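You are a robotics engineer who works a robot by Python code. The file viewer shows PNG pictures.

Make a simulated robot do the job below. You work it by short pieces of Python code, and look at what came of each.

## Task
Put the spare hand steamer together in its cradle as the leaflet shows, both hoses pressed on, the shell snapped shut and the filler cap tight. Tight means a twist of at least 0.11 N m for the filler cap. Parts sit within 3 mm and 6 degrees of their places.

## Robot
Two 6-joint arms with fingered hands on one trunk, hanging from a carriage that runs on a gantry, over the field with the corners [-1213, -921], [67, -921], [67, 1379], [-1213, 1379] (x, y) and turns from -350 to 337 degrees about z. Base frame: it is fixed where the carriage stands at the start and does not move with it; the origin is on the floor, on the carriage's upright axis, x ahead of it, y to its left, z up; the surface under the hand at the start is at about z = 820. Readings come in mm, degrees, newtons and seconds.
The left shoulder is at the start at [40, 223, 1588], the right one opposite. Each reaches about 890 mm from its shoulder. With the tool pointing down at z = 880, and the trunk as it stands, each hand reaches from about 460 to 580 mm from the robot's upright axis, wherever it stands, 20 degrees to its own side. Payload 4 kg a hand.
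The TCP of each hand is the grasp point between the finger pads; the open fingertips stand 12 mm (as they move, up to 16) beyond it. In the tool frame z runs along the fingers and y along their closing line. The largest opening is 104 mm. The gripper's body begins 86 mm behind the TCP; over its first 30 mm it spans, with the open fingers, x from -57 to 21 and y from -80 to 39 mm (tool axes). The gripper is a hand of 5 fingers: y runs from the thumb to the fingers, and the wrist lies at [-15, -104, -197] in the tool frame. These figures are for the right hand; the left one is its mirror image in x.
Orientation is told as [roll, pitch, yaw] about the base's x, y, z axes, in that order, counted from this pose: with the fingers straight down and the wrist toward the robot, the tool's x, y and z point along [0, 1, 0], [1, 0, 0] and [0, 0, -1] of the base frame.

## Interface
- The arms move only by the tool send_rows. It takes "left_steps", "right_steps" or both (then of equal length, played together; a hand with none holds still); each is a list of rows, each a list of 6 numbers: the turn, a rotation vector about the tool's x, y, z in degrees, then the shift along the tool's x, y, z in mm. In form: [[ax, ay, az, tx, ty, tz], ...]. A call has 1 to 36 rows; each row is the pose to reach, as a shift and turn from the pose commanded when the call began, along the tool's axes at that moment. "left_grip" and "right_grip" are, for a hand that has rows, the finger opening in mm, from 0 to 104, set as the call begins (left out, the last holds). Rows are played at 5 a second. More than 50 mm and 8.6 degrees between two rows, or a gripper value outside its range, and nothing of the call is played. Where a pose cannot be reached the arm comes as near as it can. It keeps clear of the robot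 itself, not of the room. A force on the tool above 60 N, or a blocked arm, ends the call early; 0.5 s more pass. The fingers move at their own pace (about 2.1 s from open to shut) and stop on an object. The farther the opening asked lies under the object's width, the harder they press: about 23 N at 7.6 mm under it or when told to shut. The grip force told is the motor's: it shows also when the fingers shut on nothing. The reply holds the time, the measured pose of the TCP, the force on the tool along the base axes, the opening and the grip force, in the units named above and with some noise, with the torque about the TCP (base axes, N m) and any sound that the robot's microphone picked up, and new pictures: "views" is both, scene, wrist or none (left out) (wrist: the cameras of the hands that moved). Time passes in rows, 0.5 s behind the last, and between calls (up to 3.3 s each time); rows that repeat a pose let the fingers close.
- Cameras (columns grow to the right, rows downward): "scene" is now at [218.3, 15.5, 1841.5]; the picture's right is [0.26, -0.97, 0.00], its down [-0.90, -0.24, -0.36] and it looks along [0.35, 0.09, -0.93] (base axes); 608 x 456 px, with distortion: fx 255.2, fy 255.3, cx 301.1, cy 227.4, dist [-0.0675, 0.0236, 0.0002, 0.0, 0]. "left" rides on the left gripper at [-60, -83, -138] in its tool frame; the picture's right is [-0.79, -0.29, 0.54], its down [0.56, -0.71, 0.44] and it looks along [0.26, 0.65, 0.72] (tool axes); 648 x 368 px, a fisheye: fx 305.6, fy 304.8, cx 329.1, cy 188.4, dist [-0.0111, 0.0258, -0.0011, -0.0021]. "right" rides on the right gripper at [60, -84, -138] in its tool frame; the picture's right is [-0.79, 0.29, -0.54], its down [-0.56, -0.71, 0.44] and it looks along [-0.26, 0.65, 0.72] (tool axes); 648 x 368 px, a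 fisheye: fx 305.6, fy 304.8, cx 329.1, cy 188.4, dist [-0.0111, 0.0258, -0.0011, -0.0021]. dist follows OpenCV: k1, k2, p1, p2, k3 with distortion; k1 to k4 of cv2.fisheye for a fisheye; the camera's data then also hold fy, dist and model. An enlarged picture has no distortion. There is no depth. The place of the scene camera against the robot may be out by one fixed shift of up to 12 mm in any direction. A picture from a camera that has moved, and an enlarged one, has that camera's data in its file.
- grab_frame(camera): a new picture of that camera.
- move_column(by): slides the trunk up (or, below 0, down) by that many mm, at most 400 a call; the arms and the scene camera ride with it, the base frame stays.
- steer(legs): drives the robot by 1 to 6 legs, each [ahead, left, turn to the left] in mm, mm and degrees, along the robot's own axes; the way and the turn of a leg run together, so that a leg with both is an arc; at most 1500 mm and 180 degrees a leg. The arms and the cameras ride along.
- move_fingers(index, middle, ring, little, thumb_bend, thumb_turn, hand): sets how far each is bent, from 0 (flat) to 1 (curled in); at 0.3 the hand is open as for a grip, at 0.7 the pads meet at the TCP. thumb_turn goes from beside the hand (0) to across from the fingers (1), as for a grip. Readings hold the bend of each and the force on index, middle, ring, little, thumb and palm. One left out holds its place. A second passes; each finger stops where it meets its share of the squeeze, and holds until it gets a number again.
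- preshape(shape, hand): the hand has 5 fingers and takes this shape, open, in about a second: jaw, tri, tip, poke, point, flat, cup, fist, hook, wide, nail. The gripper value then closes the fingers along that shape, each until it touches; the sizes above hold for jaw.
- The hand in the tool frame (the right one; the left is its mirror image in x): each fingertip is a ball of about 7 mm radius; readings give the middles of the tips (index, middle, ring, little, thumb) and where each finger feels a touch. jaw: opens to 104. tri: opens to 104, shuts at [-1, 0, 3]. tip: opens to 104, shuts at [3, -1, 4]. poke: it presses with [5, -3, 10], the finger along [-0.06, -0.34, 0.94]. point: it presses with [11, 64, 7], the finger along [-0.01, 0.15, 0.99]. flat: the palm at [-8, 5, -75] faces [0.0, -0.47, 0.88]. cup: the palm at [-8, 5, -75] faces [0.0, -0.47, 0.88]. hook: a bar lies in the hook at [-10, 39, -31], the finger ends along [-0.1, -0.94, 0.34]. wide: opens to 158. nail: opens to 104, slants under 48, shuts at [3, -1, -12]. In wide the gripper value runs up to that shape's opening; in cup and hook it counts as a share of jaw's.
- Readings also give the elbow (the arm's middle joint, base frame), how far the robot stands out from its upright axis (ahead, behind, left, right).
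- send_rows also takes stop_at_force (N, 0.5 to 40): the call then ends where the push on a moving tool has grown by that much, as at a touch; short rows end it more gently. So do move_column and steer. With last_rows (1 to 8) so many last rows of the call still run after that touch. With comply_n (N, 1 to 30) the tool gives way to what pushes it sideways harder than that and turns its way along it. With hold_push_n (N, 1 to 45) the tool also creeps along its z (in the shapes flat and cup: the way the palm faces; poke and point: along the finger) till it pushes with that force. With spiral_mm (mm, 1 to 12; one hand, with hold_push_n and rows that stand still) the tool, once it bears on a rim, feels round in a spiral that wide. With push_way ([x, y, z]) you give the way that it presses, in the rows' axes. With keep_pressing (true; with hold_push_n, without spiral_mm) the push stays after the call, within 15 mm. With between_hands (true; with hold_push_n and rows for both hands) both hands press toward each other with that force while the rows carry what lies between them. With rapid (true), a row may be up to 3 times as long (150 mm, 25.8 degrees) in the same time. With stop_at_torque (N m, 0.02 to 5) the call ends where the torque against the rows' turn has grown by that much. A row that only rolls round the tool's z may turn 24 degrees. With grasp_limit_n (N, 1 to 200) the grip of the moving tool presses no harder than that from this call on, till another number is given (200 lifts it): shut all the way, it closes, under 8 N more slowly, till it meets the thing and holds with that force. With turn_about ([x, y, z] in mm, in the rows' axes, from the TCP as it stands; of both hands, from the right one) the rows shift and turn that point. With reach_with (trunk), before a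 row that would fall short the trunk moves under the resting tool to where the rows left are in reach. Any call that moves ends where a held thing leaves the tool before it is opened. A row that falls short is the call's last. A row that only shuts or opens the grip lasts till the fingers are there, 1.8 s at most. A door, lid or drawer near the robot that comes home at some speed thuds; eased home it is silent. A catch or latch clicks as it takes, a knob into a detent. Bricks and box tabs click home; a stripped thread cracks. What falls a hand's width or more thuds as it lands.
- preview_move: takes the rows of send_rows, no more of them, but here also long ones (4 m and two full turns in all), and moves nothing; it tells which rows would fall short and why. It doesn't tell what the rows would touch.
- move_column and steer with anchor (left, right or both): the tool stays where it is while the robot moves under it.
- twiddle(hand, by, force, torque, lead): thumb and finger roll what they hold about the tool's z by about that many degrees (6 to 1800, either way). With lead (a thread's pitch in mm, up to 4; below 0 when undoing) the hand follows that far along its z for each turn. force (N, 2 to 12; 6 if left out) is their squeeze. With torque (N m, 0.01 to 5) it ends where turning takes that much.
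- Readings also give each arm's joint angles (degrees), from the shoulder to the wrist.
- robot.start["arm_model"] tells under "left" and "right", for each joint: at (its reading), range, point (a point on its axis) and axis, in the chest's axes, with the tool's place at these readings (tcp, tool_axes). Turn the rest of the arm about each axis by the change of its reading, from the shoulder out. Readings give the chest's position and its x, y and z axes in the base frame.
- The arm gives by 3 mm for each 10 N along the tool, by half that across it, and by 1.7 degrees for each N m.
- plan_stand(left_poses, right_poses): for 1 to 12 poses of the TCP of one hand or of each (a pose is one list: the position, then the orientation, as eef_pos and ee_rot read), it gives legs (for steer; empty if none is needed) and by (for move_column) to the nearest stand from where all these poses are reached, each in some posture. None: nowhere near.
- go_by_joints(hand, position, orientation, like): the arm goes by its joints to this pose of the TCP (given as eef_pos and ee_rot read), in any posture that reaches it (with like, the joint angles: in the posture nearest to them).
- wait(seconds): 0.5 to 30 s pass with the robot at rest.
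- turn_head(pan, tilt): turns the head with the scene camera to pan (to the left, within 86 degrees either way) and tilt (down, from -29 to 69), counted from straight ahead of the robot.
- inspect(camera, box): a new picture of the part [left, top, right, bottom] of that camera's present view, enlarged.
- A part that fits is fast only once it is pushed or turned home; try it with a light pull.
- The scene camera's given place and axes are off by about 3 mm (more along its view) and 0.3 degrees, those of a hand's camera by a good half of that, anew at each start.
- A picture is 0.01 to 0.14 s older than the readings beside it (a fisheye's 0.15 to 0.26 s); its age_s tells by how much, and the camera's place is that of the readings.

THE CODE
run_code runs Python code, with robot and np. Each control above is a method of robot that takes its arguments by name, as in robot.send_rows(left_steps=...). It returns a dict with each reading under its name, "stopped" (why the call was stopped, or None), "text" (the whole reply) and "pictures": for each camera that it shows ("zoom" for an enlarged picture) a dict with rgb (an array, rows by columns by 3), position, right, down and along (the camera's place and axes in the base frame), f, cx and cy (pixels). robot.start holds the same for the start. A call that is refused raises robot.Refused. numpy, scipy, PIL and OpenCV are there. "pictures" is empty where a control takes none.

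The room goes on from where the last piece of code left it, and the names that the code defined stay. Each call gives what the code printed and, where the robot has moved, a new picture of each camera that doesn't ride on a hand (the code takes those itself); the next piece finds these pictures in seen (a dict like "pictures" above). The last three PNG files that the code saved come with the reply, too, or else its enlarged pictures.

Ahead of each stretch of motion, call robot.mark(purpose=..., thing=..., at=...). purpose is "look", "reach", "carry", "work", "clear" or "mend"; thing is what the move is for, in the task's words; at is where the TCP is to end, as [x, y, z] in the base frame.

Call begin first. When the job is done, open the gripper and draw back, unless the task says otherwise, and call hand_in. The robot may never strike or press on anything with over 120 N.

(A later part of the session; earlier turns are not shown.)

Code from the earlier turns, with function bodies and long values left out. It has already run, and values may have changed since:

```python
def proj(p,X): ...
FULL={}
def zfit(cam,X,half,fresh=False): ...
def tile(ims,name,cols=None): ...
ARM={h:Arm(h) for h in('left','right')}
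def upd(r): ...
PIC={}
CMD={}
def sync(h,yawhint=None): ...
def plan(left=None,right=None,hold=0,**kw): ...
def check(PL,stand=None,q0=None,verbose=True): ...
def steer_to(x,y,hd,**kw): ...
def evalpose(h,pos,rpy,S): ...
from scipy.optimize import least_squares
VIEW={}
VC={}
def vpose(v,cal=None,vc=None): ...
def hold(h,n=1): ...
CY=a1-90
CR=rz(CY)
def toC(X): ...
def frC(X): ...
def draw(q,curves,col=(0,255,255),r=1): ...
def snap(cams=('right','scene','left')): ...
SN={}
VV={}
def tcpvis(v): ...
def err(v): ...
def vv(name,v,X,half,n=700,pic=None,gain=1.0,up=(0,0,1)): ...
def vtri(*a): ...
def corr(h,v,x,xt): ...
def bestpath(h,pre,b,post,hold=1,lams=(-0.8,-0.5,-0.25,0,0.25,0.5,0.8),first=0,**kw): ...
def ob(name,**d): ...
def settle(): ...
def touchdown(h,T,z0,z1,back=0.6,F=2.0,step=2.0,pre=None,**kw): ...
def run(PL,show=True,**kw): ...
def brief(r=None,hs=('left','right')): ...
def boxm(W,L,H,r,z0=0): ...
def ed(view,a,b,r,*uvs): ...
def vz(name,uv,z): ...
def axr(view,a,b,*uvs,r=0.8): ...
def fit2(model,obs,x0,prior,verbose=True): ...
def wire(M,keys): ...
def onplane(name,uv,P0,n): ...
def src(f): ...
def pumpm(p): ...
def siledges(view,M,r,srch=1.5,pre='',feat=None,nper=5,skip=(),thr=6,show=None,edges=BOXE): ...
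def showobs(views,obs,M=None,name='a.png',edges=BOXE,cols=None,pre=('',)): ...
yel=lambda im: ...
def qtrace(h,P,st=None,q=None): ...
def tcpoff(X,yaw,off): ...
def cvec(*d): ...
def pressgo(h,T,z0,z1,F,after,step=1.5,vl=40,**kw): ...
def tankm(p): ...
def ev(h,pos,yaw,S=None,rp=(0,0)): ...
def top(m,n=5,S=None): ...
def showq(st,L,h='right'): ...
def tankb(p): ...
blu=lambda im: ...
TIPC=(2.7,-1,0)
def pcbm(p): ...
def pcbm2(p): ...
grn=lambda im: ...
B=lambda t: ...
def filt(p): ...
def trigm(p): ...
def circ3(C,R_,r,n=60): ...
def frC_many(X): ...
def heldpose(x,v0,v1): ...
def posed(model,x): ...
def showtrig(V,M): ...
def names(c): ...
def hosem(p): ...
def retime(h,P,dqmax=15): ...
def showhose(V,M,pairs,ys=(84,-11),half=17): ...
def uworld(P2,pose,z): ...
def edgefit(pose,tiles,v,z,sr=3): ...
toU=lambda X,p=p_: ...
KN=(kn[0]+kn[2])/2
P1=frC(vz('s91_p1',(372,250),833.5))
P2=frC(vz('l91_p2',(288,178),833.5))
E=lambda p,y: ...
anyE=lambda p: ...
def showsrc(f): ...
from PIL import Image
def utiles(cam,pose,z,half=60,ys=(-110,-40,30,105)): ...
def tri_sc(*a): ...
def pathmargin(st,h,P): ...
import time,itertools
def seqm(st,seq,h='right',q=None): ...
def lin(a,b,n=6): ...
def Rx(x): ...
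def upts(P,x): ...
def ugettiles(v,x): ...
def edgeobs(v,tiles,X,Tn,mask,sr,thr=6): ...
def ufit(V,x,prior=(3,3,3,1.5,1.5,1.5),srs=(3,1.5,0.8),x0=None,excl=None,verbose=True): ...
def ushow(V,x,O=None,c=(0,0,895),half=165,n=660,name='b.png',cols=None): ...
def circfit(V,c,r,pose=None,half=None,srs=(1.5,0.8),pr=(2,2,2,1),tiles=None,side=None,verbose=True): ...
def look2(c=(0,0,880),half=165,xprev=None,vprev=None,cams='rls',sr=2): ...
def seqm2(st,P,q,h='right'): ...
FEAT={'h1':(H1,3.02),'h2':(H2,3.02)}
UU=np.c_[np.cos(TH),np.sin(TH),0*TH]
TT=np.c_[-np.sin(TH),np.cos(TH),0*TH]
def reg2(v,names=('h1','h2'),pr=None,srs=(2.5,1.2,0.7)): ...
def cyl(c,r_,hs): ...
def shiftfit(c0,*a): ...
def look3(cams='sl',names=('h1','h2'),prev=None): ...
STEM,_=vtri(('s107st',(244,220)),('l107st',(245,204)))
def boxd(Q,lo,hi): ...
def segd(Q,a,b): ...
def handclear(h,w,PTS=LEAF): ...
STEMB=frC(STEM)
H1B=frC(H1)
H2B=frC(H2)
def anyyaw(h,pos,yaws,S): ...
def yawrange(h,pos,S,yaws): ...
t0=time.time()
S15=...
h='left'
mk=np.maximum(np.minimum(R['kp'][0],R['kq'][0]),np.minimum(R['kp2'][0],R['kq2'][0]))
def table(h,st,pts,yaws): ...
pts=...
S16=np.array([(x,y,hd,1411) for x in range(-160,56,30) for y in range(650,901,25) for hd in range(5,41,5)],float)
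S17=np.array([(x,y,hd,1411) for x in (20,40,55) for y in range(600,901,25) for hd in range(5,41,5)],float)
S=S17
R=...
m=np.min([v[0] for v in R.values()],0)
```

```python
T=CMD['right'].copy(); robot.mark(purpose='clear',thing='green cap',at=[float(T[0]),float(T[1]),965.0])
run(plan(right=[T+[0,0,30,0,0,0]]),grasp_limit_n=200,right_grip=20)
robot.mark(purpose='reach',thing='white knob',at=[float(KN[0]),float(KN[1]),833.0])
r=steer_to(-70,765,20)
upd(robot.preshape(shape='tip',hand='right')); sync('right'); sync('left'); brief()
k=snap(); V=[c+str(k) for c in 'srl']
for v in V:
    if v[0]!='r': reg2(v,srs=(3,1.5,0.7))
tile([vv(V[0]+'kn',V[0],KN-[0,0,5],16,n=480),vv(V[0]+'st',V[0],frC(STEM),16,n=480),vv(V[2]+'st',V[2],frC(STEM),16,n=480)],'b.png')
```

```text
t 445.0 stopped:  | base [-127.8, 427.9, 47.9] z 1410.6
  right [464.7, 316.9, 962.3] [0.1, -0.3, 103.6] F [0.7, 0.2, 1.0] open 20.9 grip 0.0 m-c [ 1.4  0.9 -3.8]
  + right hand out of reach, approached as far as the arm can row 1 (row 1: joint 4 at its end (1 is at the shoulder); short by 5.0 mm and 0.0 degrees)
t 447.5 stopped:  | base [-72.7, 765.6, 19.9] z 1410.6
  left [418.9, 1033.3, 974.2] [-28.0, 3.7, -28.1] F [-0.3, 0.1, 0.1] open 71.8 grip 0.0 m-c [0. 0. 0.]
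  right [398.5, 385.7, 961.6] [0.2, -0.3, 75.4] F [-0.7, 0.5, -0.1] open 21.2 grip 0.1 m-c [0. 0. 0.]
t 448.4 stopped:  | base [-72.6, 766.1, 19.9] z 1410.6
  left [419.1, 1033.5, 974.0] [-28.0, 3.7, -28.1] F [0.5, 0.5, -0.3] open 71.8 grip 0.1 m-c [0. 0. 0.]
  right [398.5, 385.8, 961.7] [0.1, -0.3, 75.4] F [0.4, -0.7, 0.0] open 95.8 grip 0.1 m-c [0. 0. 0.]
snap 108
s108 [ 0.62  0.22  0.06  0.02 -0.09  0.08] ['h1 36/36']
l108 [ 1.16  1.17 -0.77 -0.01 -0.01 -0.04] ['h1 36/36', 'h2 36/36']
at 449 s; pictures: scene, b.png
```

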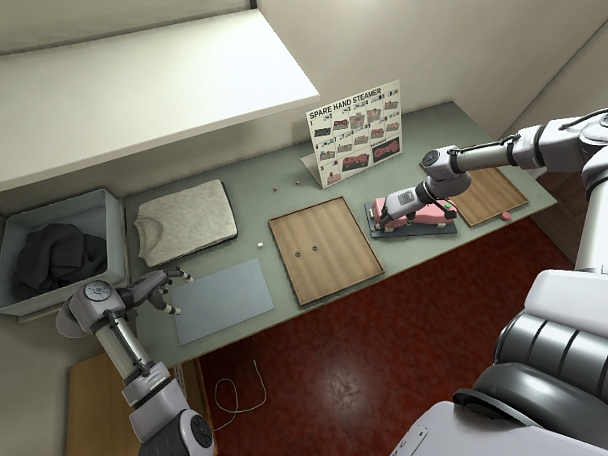

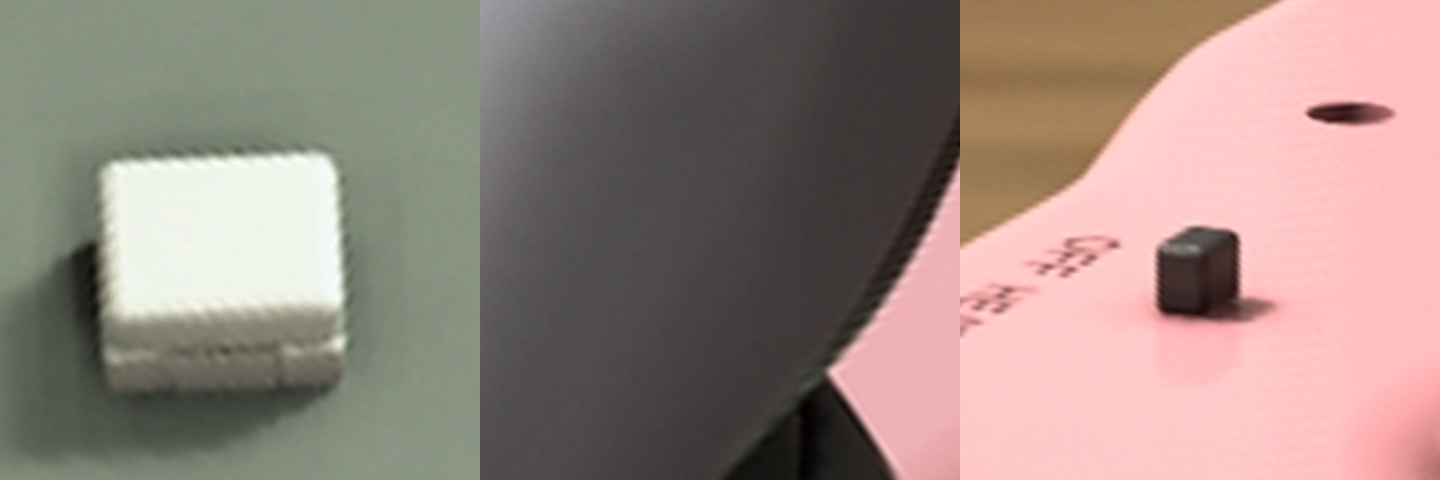

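```python
a=B(vz('s108kn',(110,162),831.5)) if False else frC(vz('s108kn',(110,162),831.5)); b=frC(vz('s108kn',(328,153),831.5)); c_=frC(vz('s108kn',(110,391),821)); d_=frC(vz('s108kn',(335,386),821))
print(np.degrees(np.arctan2(*(a-b)[1::-1])),np.degrees(np.arctan2(*(c_-d_)[1::-1])),frC(vz('s108kn',(222,238),831.5)))
G=np.r_[tcpoff(np.r_[KN[:2],860],75,TIPC)[:3],0,0,75]; print(G)
PL=bestpath('right',[],G+[0,0,35,0,0,0],[G],hold=0); PL=retime('right',PL['right']); check(PL); print(qtrace('right',PL['right']).round(0))
```

```text
92.1157640794824 90.90731686049565 [551.54 790.62 831.5 ]
[556.71 789.7  860.     0.     0.    75.  ]
lam 0 right rows 14 margins [24. 24. 35. 23. 18. 83.] err 0.0 maxdq 27 qend [ 32.   1.  55.  33. -68. -63.] elbow [ 238.  634. 1135.] wrist [ 544.  685. 1057.]
right rows 16 margins [21. 24. 35. 15. 17. 76.] err 0.0 maxdq 16 qend [ 32.   1.  55.  33. -68. -63.] elbow [ 238.  634. 1135.] wrist [ 544.  685. 1057.]
[[-45.  95.  95. 149. -32. -96.   0.]
 [-40.  90.  98. 135. -34. -85.   0.]
 [-33.  83. 100. 119. -38. -73.   0.]
 [-26.  74. 102. 104. -45. -63.   0.]
 [-18.  63. 103.  91. -54. -56.   0.]
 [-10.  53. 103.  80. -63. -53.   0.]
 [ -4.  43. 102.  72. -70. -51.   0.]
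 [  2.  35. 100.  64. -76. -51.   0.]
 [  7.  28.  96.  57. -79. -52.   0.]
 [ 11.  21.  92.  51. -81. -53.   0.]
 [ 16.  15.  88.  45. -82. -54.   0.]
 [ 20.  10.  82.  40. -81. -56.   0.]
 [ 24.   6.  75.  36. -79. -57.   0.]
 [ 29.   2.  66.  33. -75. -59.   0.]
 [ 31.   1.  59.  33. -70. -61.   0.]
 [ 32.   1.  55.  33. -68. -63.   0.]]
at 449 s; pictures: none, as the robot has not moved
```

```python
KN=np.array([552.5,790.2,831.5]); G=np.r_[tcpoff(np.r_[KN[:2],860],78,TIPC)[:3],0,0,78]
PL=bestpath('right',[],G+[0,0,35,0,0,0],[G],hold=0); PL=retime('right',PL['right'],dqmax=13)
r=run(PL,right_grip=30); settle(); k=snap(); v='r%d'%k; print(tcpvis(v)[0],err(v))
tile([vv(c+str(k)+'v',c+str(k),KN-[0,0,5],h,n=660) for c,h in[('r',15),('s',30),('l',30)]],'b.png'); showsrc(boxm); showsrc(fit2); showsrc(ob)
```

```text
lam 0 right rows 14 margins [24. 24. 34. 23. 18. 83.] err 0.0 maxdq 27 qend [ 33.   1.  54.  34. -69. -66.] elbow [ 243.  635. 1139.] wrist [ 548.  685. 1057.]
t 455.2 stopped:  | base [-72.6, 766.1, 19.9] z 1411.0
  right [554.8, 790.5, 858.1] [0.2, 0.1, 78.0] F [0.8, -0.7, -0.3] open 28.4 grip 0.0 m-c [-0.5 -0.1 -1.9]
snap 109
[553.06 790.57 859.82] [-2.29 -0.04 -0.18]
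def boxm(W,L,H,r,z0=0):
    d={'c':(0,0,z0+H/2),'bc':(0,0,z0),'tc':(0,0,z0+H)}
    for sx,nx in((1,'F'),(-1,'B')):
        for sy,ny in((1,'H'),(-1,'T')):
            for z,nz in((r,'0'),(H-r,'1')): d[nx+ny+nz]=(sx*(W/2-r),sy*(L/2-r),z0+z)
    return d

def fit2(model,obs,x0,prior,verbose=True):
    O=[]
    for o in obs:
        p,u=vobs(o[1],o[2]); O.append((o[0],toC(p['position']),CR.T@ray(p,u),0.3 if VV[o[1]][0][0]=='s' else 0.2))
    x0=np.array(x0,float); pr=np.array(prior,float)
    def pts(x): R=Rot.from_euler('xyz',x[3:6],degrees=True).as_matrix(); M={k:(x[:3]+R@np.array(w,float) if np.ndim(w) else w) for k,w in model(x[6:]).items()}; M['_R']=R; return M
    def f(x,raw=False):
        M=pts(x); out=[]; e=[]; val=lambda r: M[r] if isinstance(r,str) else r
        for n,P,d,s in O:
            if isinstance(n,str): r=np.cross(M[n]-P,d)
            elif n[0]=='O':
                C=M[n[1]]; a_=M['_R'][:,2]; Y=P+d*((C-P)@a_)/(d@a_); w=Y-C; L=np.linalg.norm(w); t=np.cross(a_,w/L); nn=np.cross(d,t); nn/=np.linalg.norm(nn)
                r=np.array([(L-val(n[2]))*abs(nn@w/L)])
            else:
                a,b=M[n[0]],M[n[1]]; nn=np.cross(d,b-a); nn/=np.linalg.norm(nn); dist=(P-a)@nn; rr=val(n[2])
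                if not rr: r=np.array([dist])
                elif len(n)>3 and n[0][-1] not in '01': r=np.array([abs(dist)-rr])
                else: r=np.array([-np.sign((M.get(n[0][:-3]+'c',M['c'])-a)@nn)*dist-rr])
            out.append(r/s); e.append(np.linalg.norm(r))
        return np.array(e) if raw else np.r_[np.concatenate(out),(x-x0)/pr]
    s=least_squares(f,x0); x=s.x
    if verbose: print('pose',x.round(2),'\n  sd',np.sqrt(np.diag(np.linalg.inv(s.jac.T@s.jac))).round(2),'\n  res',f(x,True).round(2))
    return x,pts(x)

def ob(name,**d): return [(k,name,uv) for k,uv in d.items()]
at 456 s; pictures: scene, b.png
```

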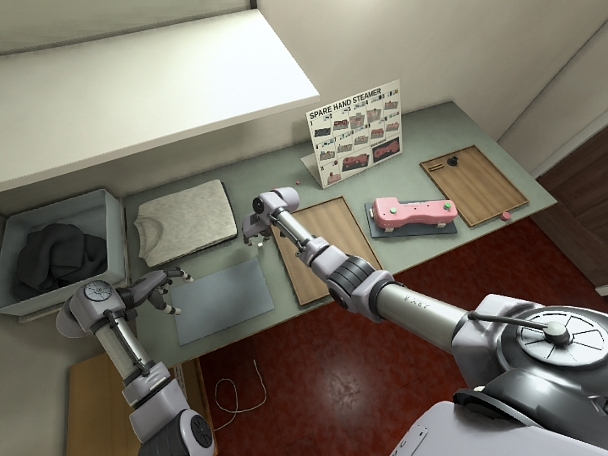

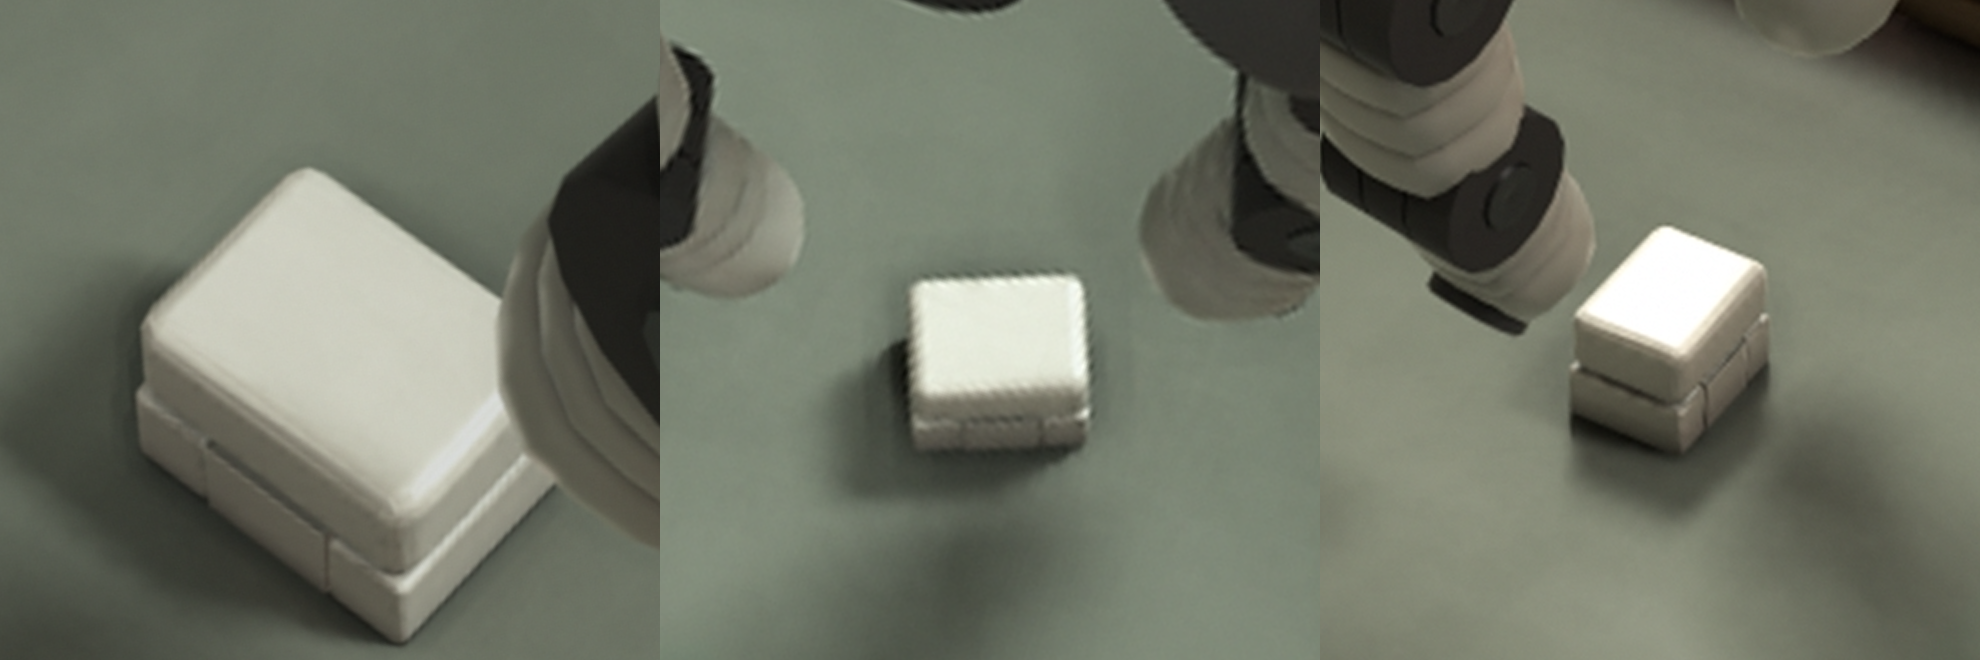

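```python
z0=822.1
a=frC(vz('r109v',(137,449),z0)); b=frC(vz('r109v',(402,647),z0)); c_=frC(vz('r109v',(555,487),z0)); s1=frC(vz('r109v',(206,498),z0)); s2=frC(vz('r109v',(328,590),z0))
L=np.linalg.norm(a-b); eL=(a-b)/L; eW=(c_-b)/np.linalg.norm(c_-b)
print(L,np.degrees(np.arctan2(eL[1],eL[0])),np.degrees(np.arctan2(eW[1],eW[0])),np.linalg.norm(s1-s2),np.linalg.norm(s1-a),np.linalg.norm(s2-b))
la=frC(vz('l109v',(251,413),821.5)); lb=frC(vz('l109v',(360,455),821.5)); lc=frC(vz('l109v',(450,360),821.5)); print(np.linalg.norm(la-lb),np.linalg.norm(lb-lc),np.degrees(np.arctan2(*(lb-lc)[1::-1])))
ang=np.degrees(np.arctan2(eL[1],eL[0])); eW=np.array([eL[1],-eL[0],0]); Kc=(a+b)/2+eW*6; print(Kc,ang)
def kbox(x,W=12,L=16,H=10.5):
    P=[]; t=np.linspace(-1,1,9)
    for z in(0,H):
        for s in(-1,1): P+=[(s*W/2,u*L/2,z) for u in t]+[(u*W/2,s*L/2,z) for u in t]
    return upts(P,x)
XK=np.r_[toC(Kc),0,0,ang-90-CY]; tile([draw(VV['r109v'][1],[kbox(XK)])],'b.png')
```

```text
15.759927030288063 92.12501182593623 1.2775690146662264 7.288161633773025 4.098499725509376 4.375168568181128
11.348836944815108 15.310127367203673 91.04973189929106
[550.07 786.57 822.1 ] 92.12501182593623
at 456 s; pictures: b.png
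```

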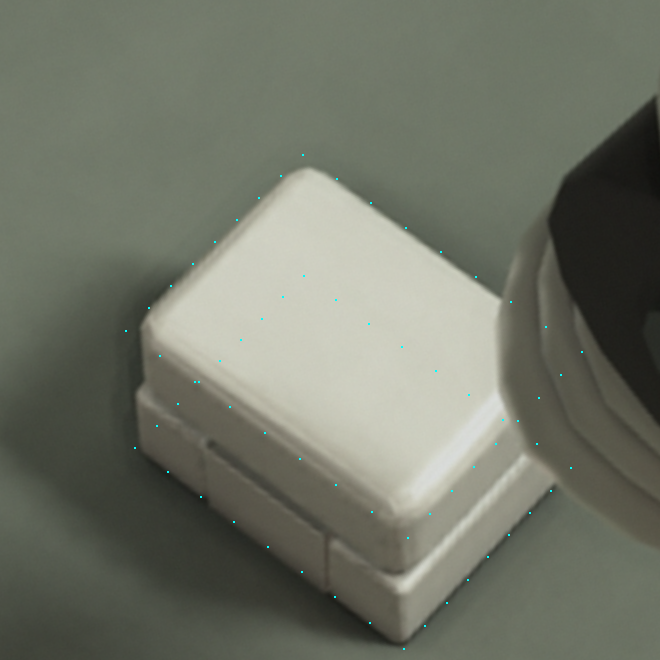

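```python
G=CMD['right'].copy(); G[:2]+=[0.1,-3.85]
robot.mark(purpose='reach',thing='white knob',at=[float(G[0]),float(G[1]),833.0])
r=touchdown('right',G,841,829,back=0.5,F=1.5,step=1.5,right_grip=26)
r=run(hold('right',1),right_grip=4,grasp_limit_n=9)
print([l for l in r['text'].split('\n') if l.startswith('right_f')])
settle(); k=snap(); v='r%d'%k; print(tcpvis(v)[0],err(v))
tile([vv(c+str(k)+'v',c+str(k),Kc+[0,0,4],h,n=660) for c,h in[('r',15),('s',22),('l',22)]],'b.png')
```

```text
t 459.0 stopped:  | base [-72.6, 766.1, 19.9] z 1410.9
  right [554.7, 787.3, 832.5] [0.1, 0.1, 78.0] F [0.2, 0.0, -0.2] open 25.9 grip 0.0 m-c [0. 0. 0.]
  + a touch in row 11; it went on from row 12 
t 460.1 stopped:  | base [-72.6, 766.1, 19.9] z 1410.9
  right [554.6, 787.4, 832.5] [0.1, 0.1, 78.0] F [-0.1, 0.4, 0.0] open 11.8 grip 9.3 m-c [-0.1  0.1  0. ]
  + right_mean force [-0.04, 0.11, 0.05]
  + right_touch [[4.9, 5.2, 3.3], None, None, None, [0.5, -9.9, 3.1]]
['right_finger forces: [5.8, 0.0, 0.1, 0.0, 5.8, 0.0]', 'right_fingertips: [[5.8, 10.3, 3.3], [-10.2, -3.6, -49.4], [-25.8, -6.7, -56.3], [-42.0, -9.1, -63.7], [-0.4, -15.0, 2.7]]']
snap 110
[555.03 787.19 834.7 ] [ 0.33 -0.11  2.2 ]
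at 461 s; pictures: scene, b.png
```

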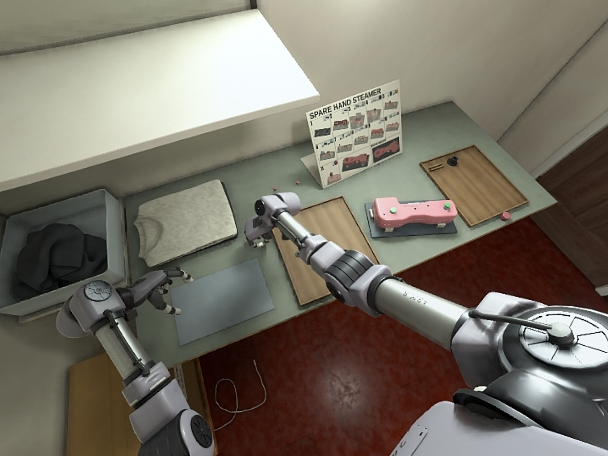

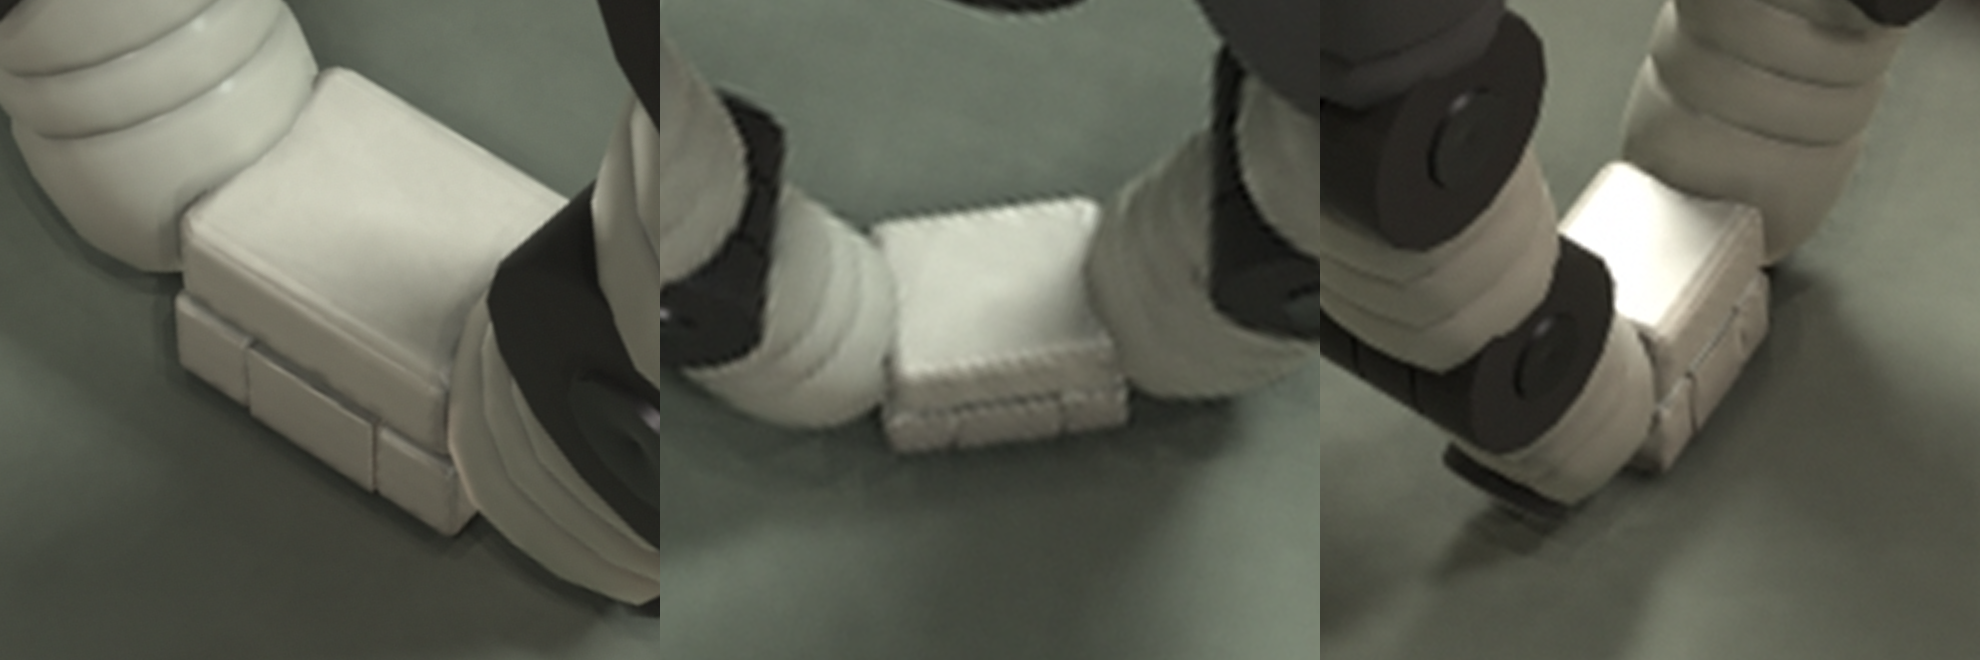

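```python
z0=822.7
a=frC(vz('r110v',(177,361),z0)); b=frC(vz('r110v',(452,538),z0)); L=np.linalg.norm(a-b); eL=(a-b)/L; ang=np.degrees(np.arctan2(eL[1],eL[0])); Kc=(a+b)/2+np.array([eL[1],-eL[0],0])*5.9; print(L,ang,Kc)
sa=frC(vz('s110v',(232,456),821)); sb=frC(vz('s110v',(468,423),821)); print(np.degrees(np.arctan2(*(sa-sb)[1::-1])))
XK=np.r_[toC(Kc),0,0,ang-90-CY]; p,R=tcpvis('r110'); print('in tool',R.T@(Kc-p))
Bh=corr('right','r110',XK,np.r_[STEM[:2],912,0,0,0]); print(Bh)
A=CMD['right'].copy()
PL=bestpath('right',[A+[0,0,30,0,0,0],A+[-10,-50,95,0,0,0]],Bh+[0,0,20,0,0,0],[Bh],hold=0); PL=retime('right',PL['right'],dqmax=12); check(PL); print(PL['right'].round(0))
tile([draw(VV['r110v'][1],[kbox(XK,11.8,15.8)])],'b.png')
```

```text
15.749326969747003 96.65317031901567 [552.34 784.88 822.7 ]
97.88799837037905
in tool [ 2.08 -2.78 12.02]
[444.51 236.93 921.8    0.1    0.1   52.54]
lam 0 right rows 18 margins [43. 24. 30. 39. 31. 89.] err 0.0 maxdq 11 qend [-16.  69.  61. 120. -54. -83.] elbow [ 146.  264. 1287.] wrist [ 393.  145. 1119.]
right rows 18 margins [43. 24. 30. 39. 31. 89.] err 0.0 maxdq 11 qend [-16.  69.  61. 120. -54. -83.] elbow [ 146.  264. 1287.] wrist [ 393.  145. 1119.]
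[[555. 787. 845.   0.   0.  78.]
 [553. 779. 872.   0.   0.  78.]
 [548. 756. 903.   0.   0.  78.]
 [543. 727. 927.   0.   0.  77.]
 [535. 688. 929.   0.   0.  76.]
 [527. 650. 930.   0.   0.  74.]
 [519. 611. 931.   0.   0.  72.]
 [512. 573. 932.   0.   0.  70.]
 [504. 534. 933.   0.   0.  68.]
 [496. 496. 934.   0.   0.  66.]
 [489. 457. 935.   0.   0.  64.]
 [481. 419. 937.   0.   0.  62.]
 [473. 380. 938.   0.   0.  60.]
 [466. 342. 939.   0.   0.  58.]
 [458. 303. 940.   0.   0.  56.]
 [450. 265. 941.   0.   0.  54.]
 [445. 240. 934.   0.   0.  53.]
 [445. 237. 922.   0.   0.  53.]]
at 461 s; pictures: b.png
```

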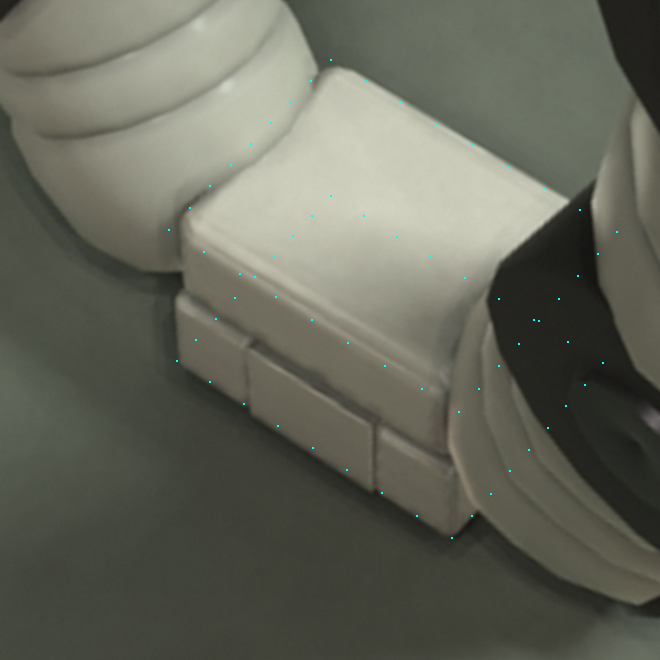

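```python
P=PL['right'].copy(); P[-1,2]+=1.2
robot.mark(purpose='carry',thing='white knob',at=[float(Bh[0]),float(Bh[1]),913.0])
r=run({'right':P}); settle()
FEAT['gc']=(np.array([-10.15,94.42,900.7]),10.9)
V=look3('rsl'); xk=heldpose(XK,'r110',V[0]); print(xk.round(2),STEM)
def sbox(): return kbox(np.r_[STEM[:2],900.7,0,0,0],3.9,5.9,4.6)[::2]
tile([draw(vv(v+'v',v,frC(STEM+[0,0,4]),18,n=660),[kbox(xk,11.8,15.8),sbox()]) for v in V],'b.png')
```

```text
t 464.6 stopped:  | base [-71.4, 763.5, 19.9] z 1411.6
  right [444.8, 236.6, 922.2] [0.0, -0.3, 52.7] F [-0.5, -0.4, -0.6] open 12.1 grip 9.1 m-c [ 0.3 -0.3 -0.8]
  + right_touch [[5.1, 5.8, 3.6], None, None, None, [1.3, -9.2, 2.0]]
snap 111
r111 [-0.88 -0.25  0.45 -0.03  0.03  0.21] ['h1 36/36', 'h2 36/36']
s111 [ 0.85 -0.34 -0.32  0.08 -0.11  0.01] ['h1 10/14', 'h2 36/36']
l111 [ 1.08  1.44 -1.2  -0.04  0.01 -0.02] ['h1 18/24', 'h2 36/36']
[ -6.88  10.68 910.87   0.01  -0.29   0.34] [ -5.4   10.86 905.23]
at 465 s; pictures: scene, b.png
```

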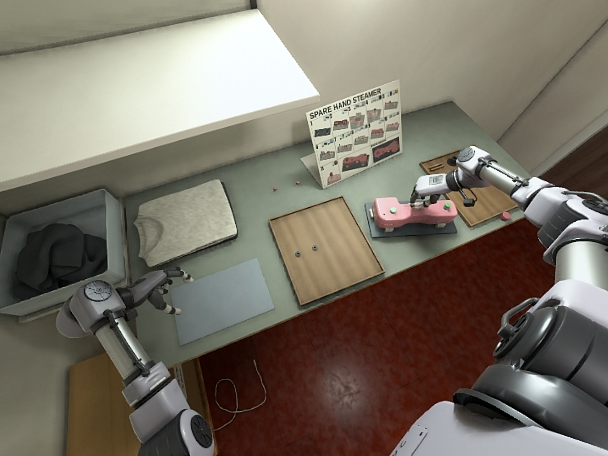

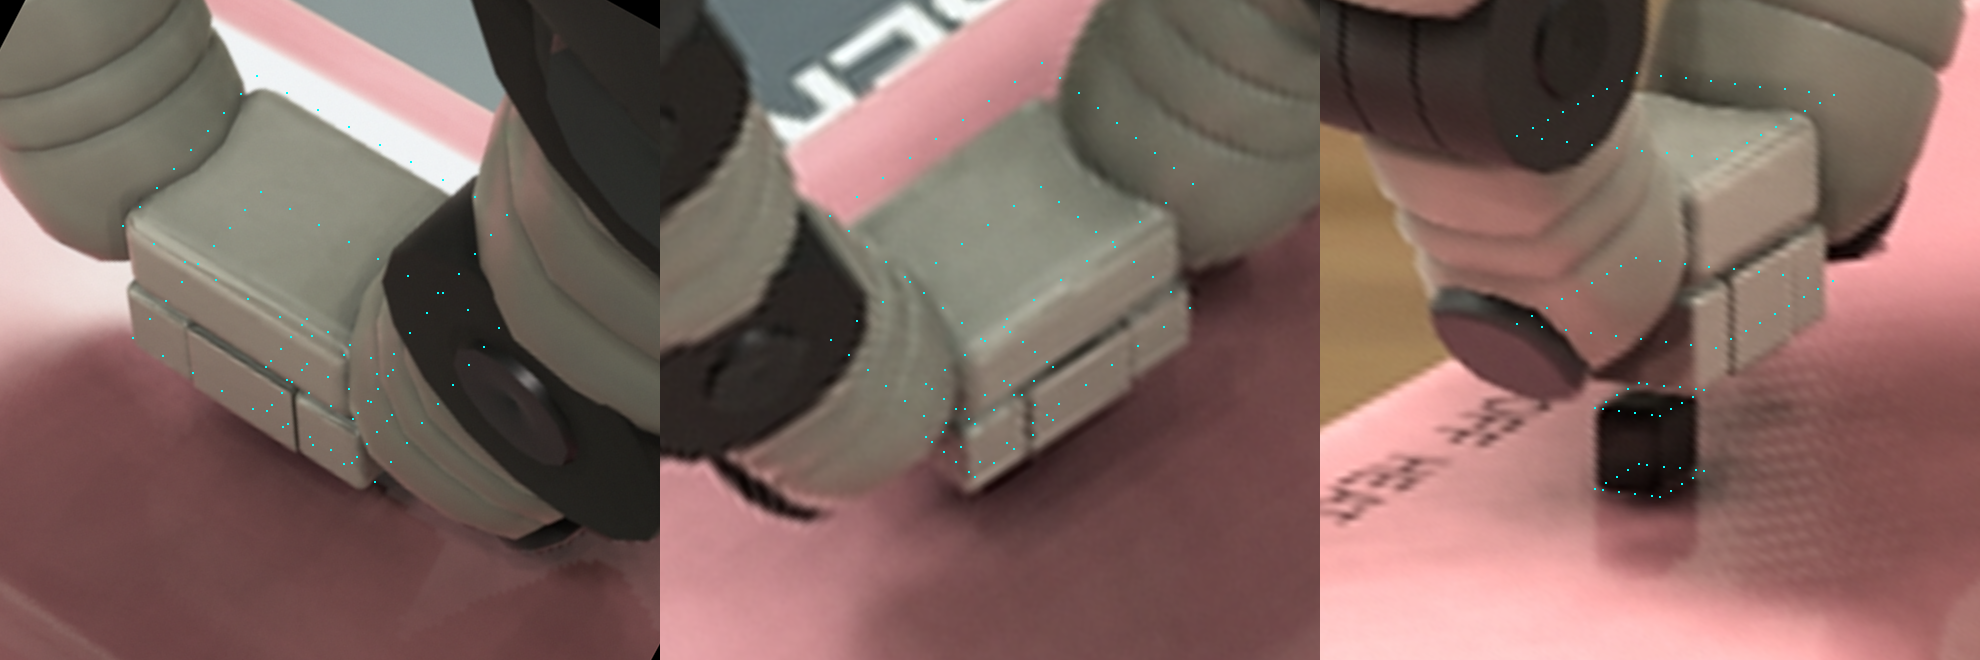

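```python
def knobm(p):
    W,L,s,h,H=p; d={'c':(0,0,5),'bH':(-W/2,L/2,0),'bT':(-W/2,-L/2,0),'sHb':(-W/2,s,0),'sTb':(-W/2,-s,0),'sHt':(-W/2,s,h),'sTt':(-W/2,-s,h)}
    d.update({k:v for k,v in boxm(W,L,H,1.2).items() if k!='c'}); return d
obs=ob('r111v',bH=(131,341),sHb=(191,381),sHt=(188,323),sTb=(297,452),sTt=(295,391),bT=(362,491))+ob('s111v',bH=(308,495),sHb=(371,458),sHt=(367,395),sTb=(472,386),sTt=(468,322),bT=(530,344))+ob('l111v',bH=(377,394),sHb=(412,374),sHt=(411,282),sTb=(471,339),sTt=(471,245),bT=(505,317))
obs+=ed('r111v','FH1','FT1',1.2,(290,101),(440,191))+ed('s111v','FH1','FT1',1.2,(200,214),(355,107))
xk2,M=fit2(knobm,obs,np.r_[xk,11.8,15.8,3.65,5.2,10.7],[2,2,2,4,4,4,.1,.2,.2,.4,.3])
tile([draw(VV[v+'v'][1],[kbox(xk2[:6],11.8,15.8,xk2[10]),sbox()]) for v in V],'b.png')
```

```text
pose [ -6.54  11.24 908.6   -1.77   1.29  -2.54  11.89  15.84   3.66   5.23  11.22] 
  sd [0.09 0.1  0.15 0.68 1.35 0.62 0.09 0.15 0.08 0.14 0.21] 
  res [0.25 0.19 0.28 0.04 0.32 0.15 0.49 0.78 0.7  0.7  0.59 0.63 0.09 0.12 0.17 0.15 0.04 0.16 0.32 0.29 0.21 0.16]
at 465 s; pictures: b.png
```

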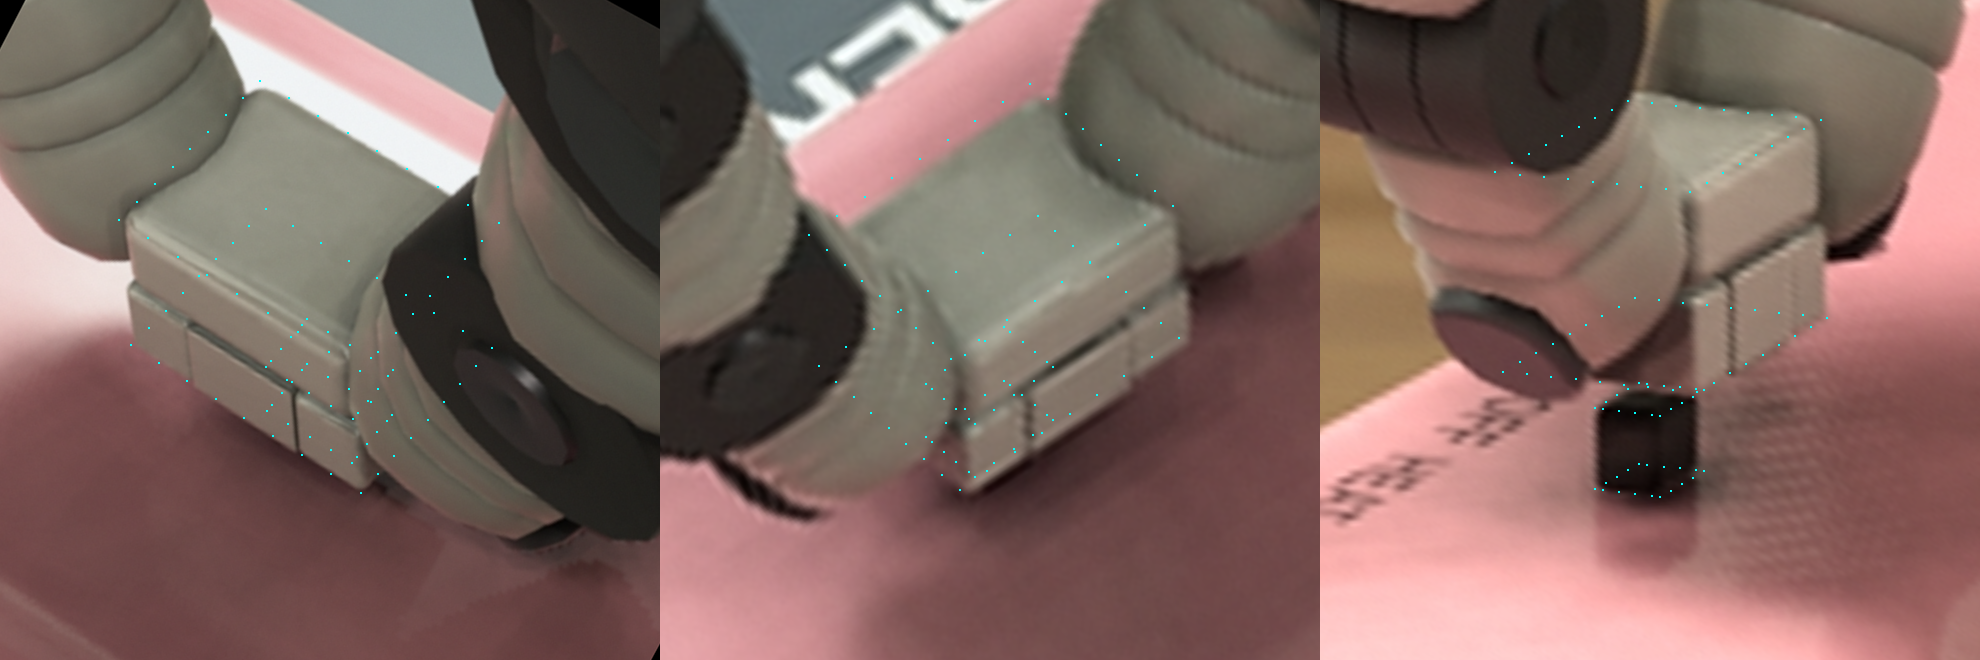

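```python
# filter top and neck from the earlier, well tied views (pictures kept)
print([k for k in PIC if 'big' in k])
TLb={'s102':[PIC['s102big']],'l102':[PIC['l102big']]}
ysave=dict(FULL); 
yb,_=circfit(['s102','l102'],np.array([-5.5,-105.5,900.5]),11.1,pr=(2,2,.3,.2),side=1,tiles=TLb,srs=(1.5,1,0.6))
q1=VV['s102big'][1]; q2=VV['l102big'][1]
print('filter top',vtri(('s102big',(196,95)),('l102big',(183,47))))
def fview(v,nm,h,n=330):
    c,r_=FEAT[nm]; return draw(vv(v+nm,v,frC(c),h,n=n),[frC_many(c+r_*UU[::2])])
FEAT['big']=(yb[:3],yb[3]); FT=vtri(('s102big',(196,95)),('l102big',(183,47)))[0]; FEAT['ft']=(FT,8.6)
ims=[]
for v in V:
    for nm,h in(('h1',8),('h2',8),('gc',16),('ft',18)):
        try: ims.append(fview(v,nm,h))
        except Exception as e: ims.append(Image.new('RGB',(330,330)))
tile(ims,'b.png',cols=4)
```

```text
['s91ubig', 'l91ubig', 's9ubig', 'r9ubig', 'r97big', 'l97big', 's97big', 's102big', 'l102big']
[  -6.01 -105.62  900.36   11.13] ['s102 19/19', 'l102 13/16']
filter top (array([  -4.33, -105.  ,  917.69]), array([0.47, 0.47]))
at 465 s; pictures: b.png
```

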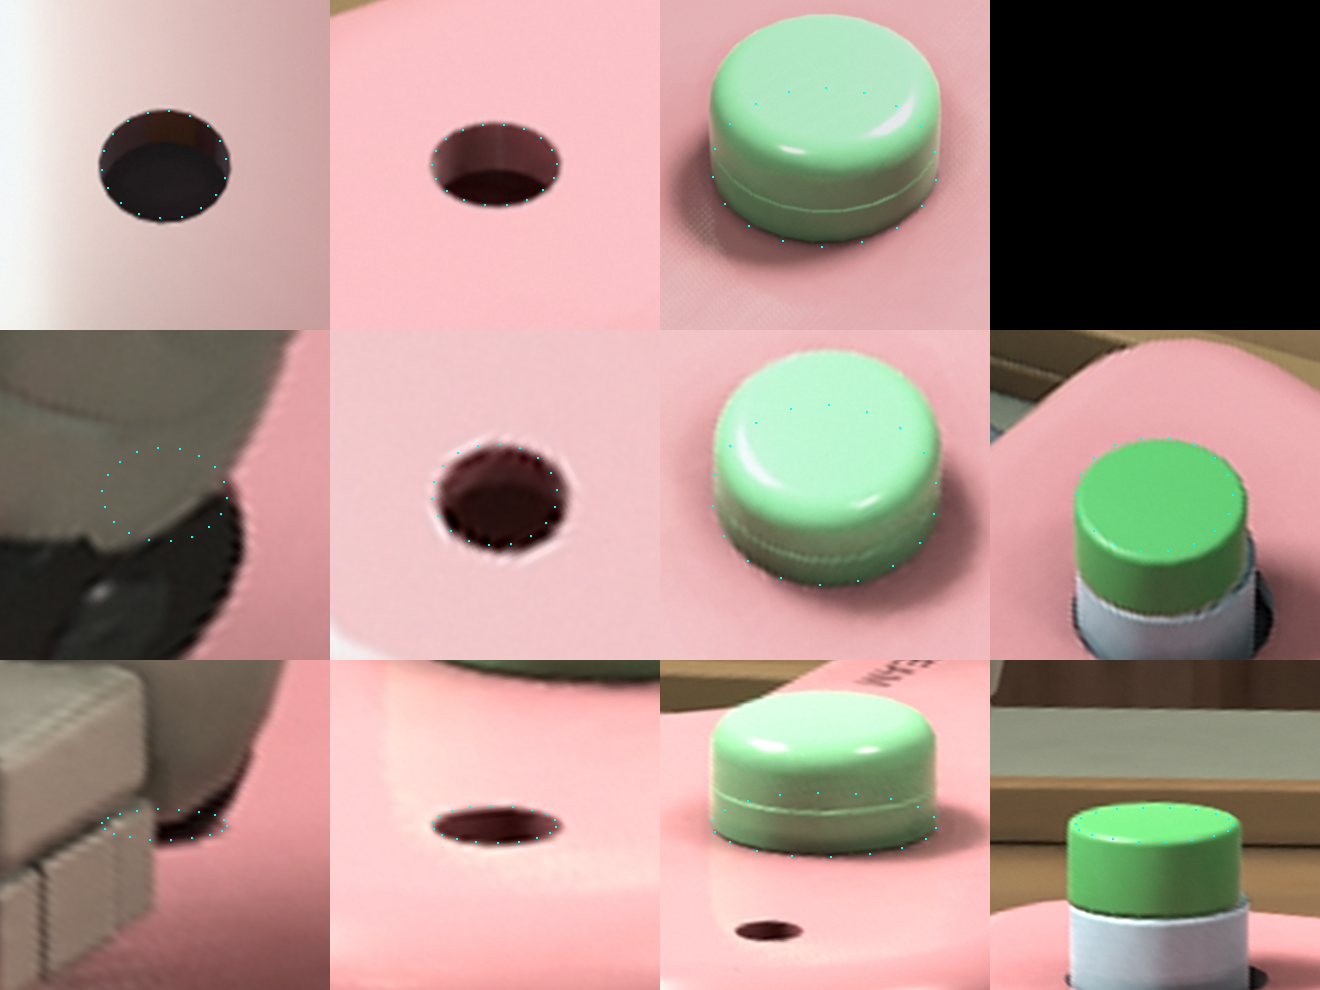

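```python
HALF={'gc','big'}
def reg2(v,names=('h1','h2'),pr=None,srs=(2.5,1.2,0.7)):
    cam=VIEW[v][0]; p=FULL[cam]; H,W=p['rgb'].shape[:2]; TL={}
    for nm in names:
        X=frC(FEAT[nm][0]); u,w=proj(p,X)[0]; D=np.linalg.norm(X-p['position'])
        if 0<u<W and 0<w<H: TL[nm]=[zfit(cam,X,max(FEAT[nm][1]+9,(38 if cam=='scene' else 30)*D/p['f']))]
    w0=VC[v].copy(); pr=np.array([1.5,1.5,1.5,.15,.15,.15] if pr is None else pr); good=[]
    for sr in srs:
        O=[]
        for nm in TL:
            c,r_=FEAT[nm]; X=frC_many(c+r_*UU); m=np.ones(36,bool)
            if nm in HALF: toc=vpose(v)[0]-frC(c); toc[2]=0; toc/=np.linalg.norm(toc); m=(UU@CR.T)@toc>-0.05
            I,Y,C=edgeobs(v,TL[nm],X,TT@CR.T,m,min(sr,1.5) if nm in HALF else sr,thr=10)
            if len(I)>=0.6*m.sum(): O.append((nm,X[I],(TT@CR.T)[I],(Y-C)@vpose(v)[1]))
        if not O: print(v,'no features'); return TL
        def f(w,raw=False):
            P,R=vpose(v,vc=w); out=[]
            for nm,X,Tn,d in O:
                n=np.cross(d@R.T,Tn); n/=np.linalg.norm(n,axis=1)[:,None]; out.append(((X-P)*n).sum(1))
            if raw: return out
            q=np.concatenate(out)/(0.2*max(sr,1)); return np.r_[q/(1+q**2)**0.42*0.5,(w-w0)/pr]
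        VC[v]=least_squares(f,VC[v]).x
    print(v,VC[v].round(2),['%s %d/%d'%(o[0],(np.abs(r_)<.3).sum(),len(r_)) for o,r_ in zip(O,f(VC[v],True))]); return TL
def look3(**names):
    k=snap(); V=[c+str(k) for c in names]
    for v in V:
        if v[0]!='r':
            pv=[w for w in VC if w[0]==v[0] and w!=v and np.abs(VC[w]).max()>0]; VC[v]=VC[pv[-1]].copy()*0.7
        else: VC[v][:3]=SN[k]['meas']['right'][0]+[0,0,-0.5]-tcpvis(v)[0]
        reg2(v,names[v[0]].split())
    return V
xk3=np.r_[-6.55,11.15,908.6,-1.0,0.6,-2.5]
T=corr('right','r111',xk3,np.r_[STEM[:2],907.1,0,0,0]); print(T-CMD['right'])
r=run({'right':np.array([T])}); settle()
V=look3(r='h1 h2 gc',s='h2 gc big',l='h2 gc big'); xk=heldpose(xk3,'r111',V[0]); print(xk.round(2))
tile([draw(vv(v+'v',v,frC(STEM+[0,0,4]),18,n=660),[kbox(np.r_[STEM[:2],907.1,0,0,0],11.8,15.8,11)[:36],sbox()[:18]]) for v in V],'b.png')
```

```text
[ 0.74 -0.71 -1.45 -0.3  -1.13  2.5 ]
t 466.0 stopped:  | base [-71.4, 763.4, 19.9] z 1411.6
  right [445.4, 235.7, 920.3] [-0.3, -1.1, 55.0] F [-0.1, 0.0, -0.6] open 12.1 grip 9.3 m-c [ 0.2 -0.5 -1.3]
  + right_touch [[5.0, 6.2, 4.8], None, None, None, [0.1, -8.9, 3.4]]
snap 112
r112 [-1.02 -0.88 -1.49 -0.03  0.03  0.16] ['h1 36/36', 'h2 36/36', 'gc 18/19']
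s112 [ 0.76 -0.15 -0.18  0.05 -0.1   0.04] ['h2 36/36', 'gc 17/19', 'big 18/18']
l112 [ 1.19  1.11 -0.72 -0.   -0.03 -0.03] ['h2 36/36', 'gc 17/18', 'big 14/16']
[ -5.11  10.34 906.38  -0.04  -0.01  -0.13]
at 466 s; pictures: scene, b.png
```

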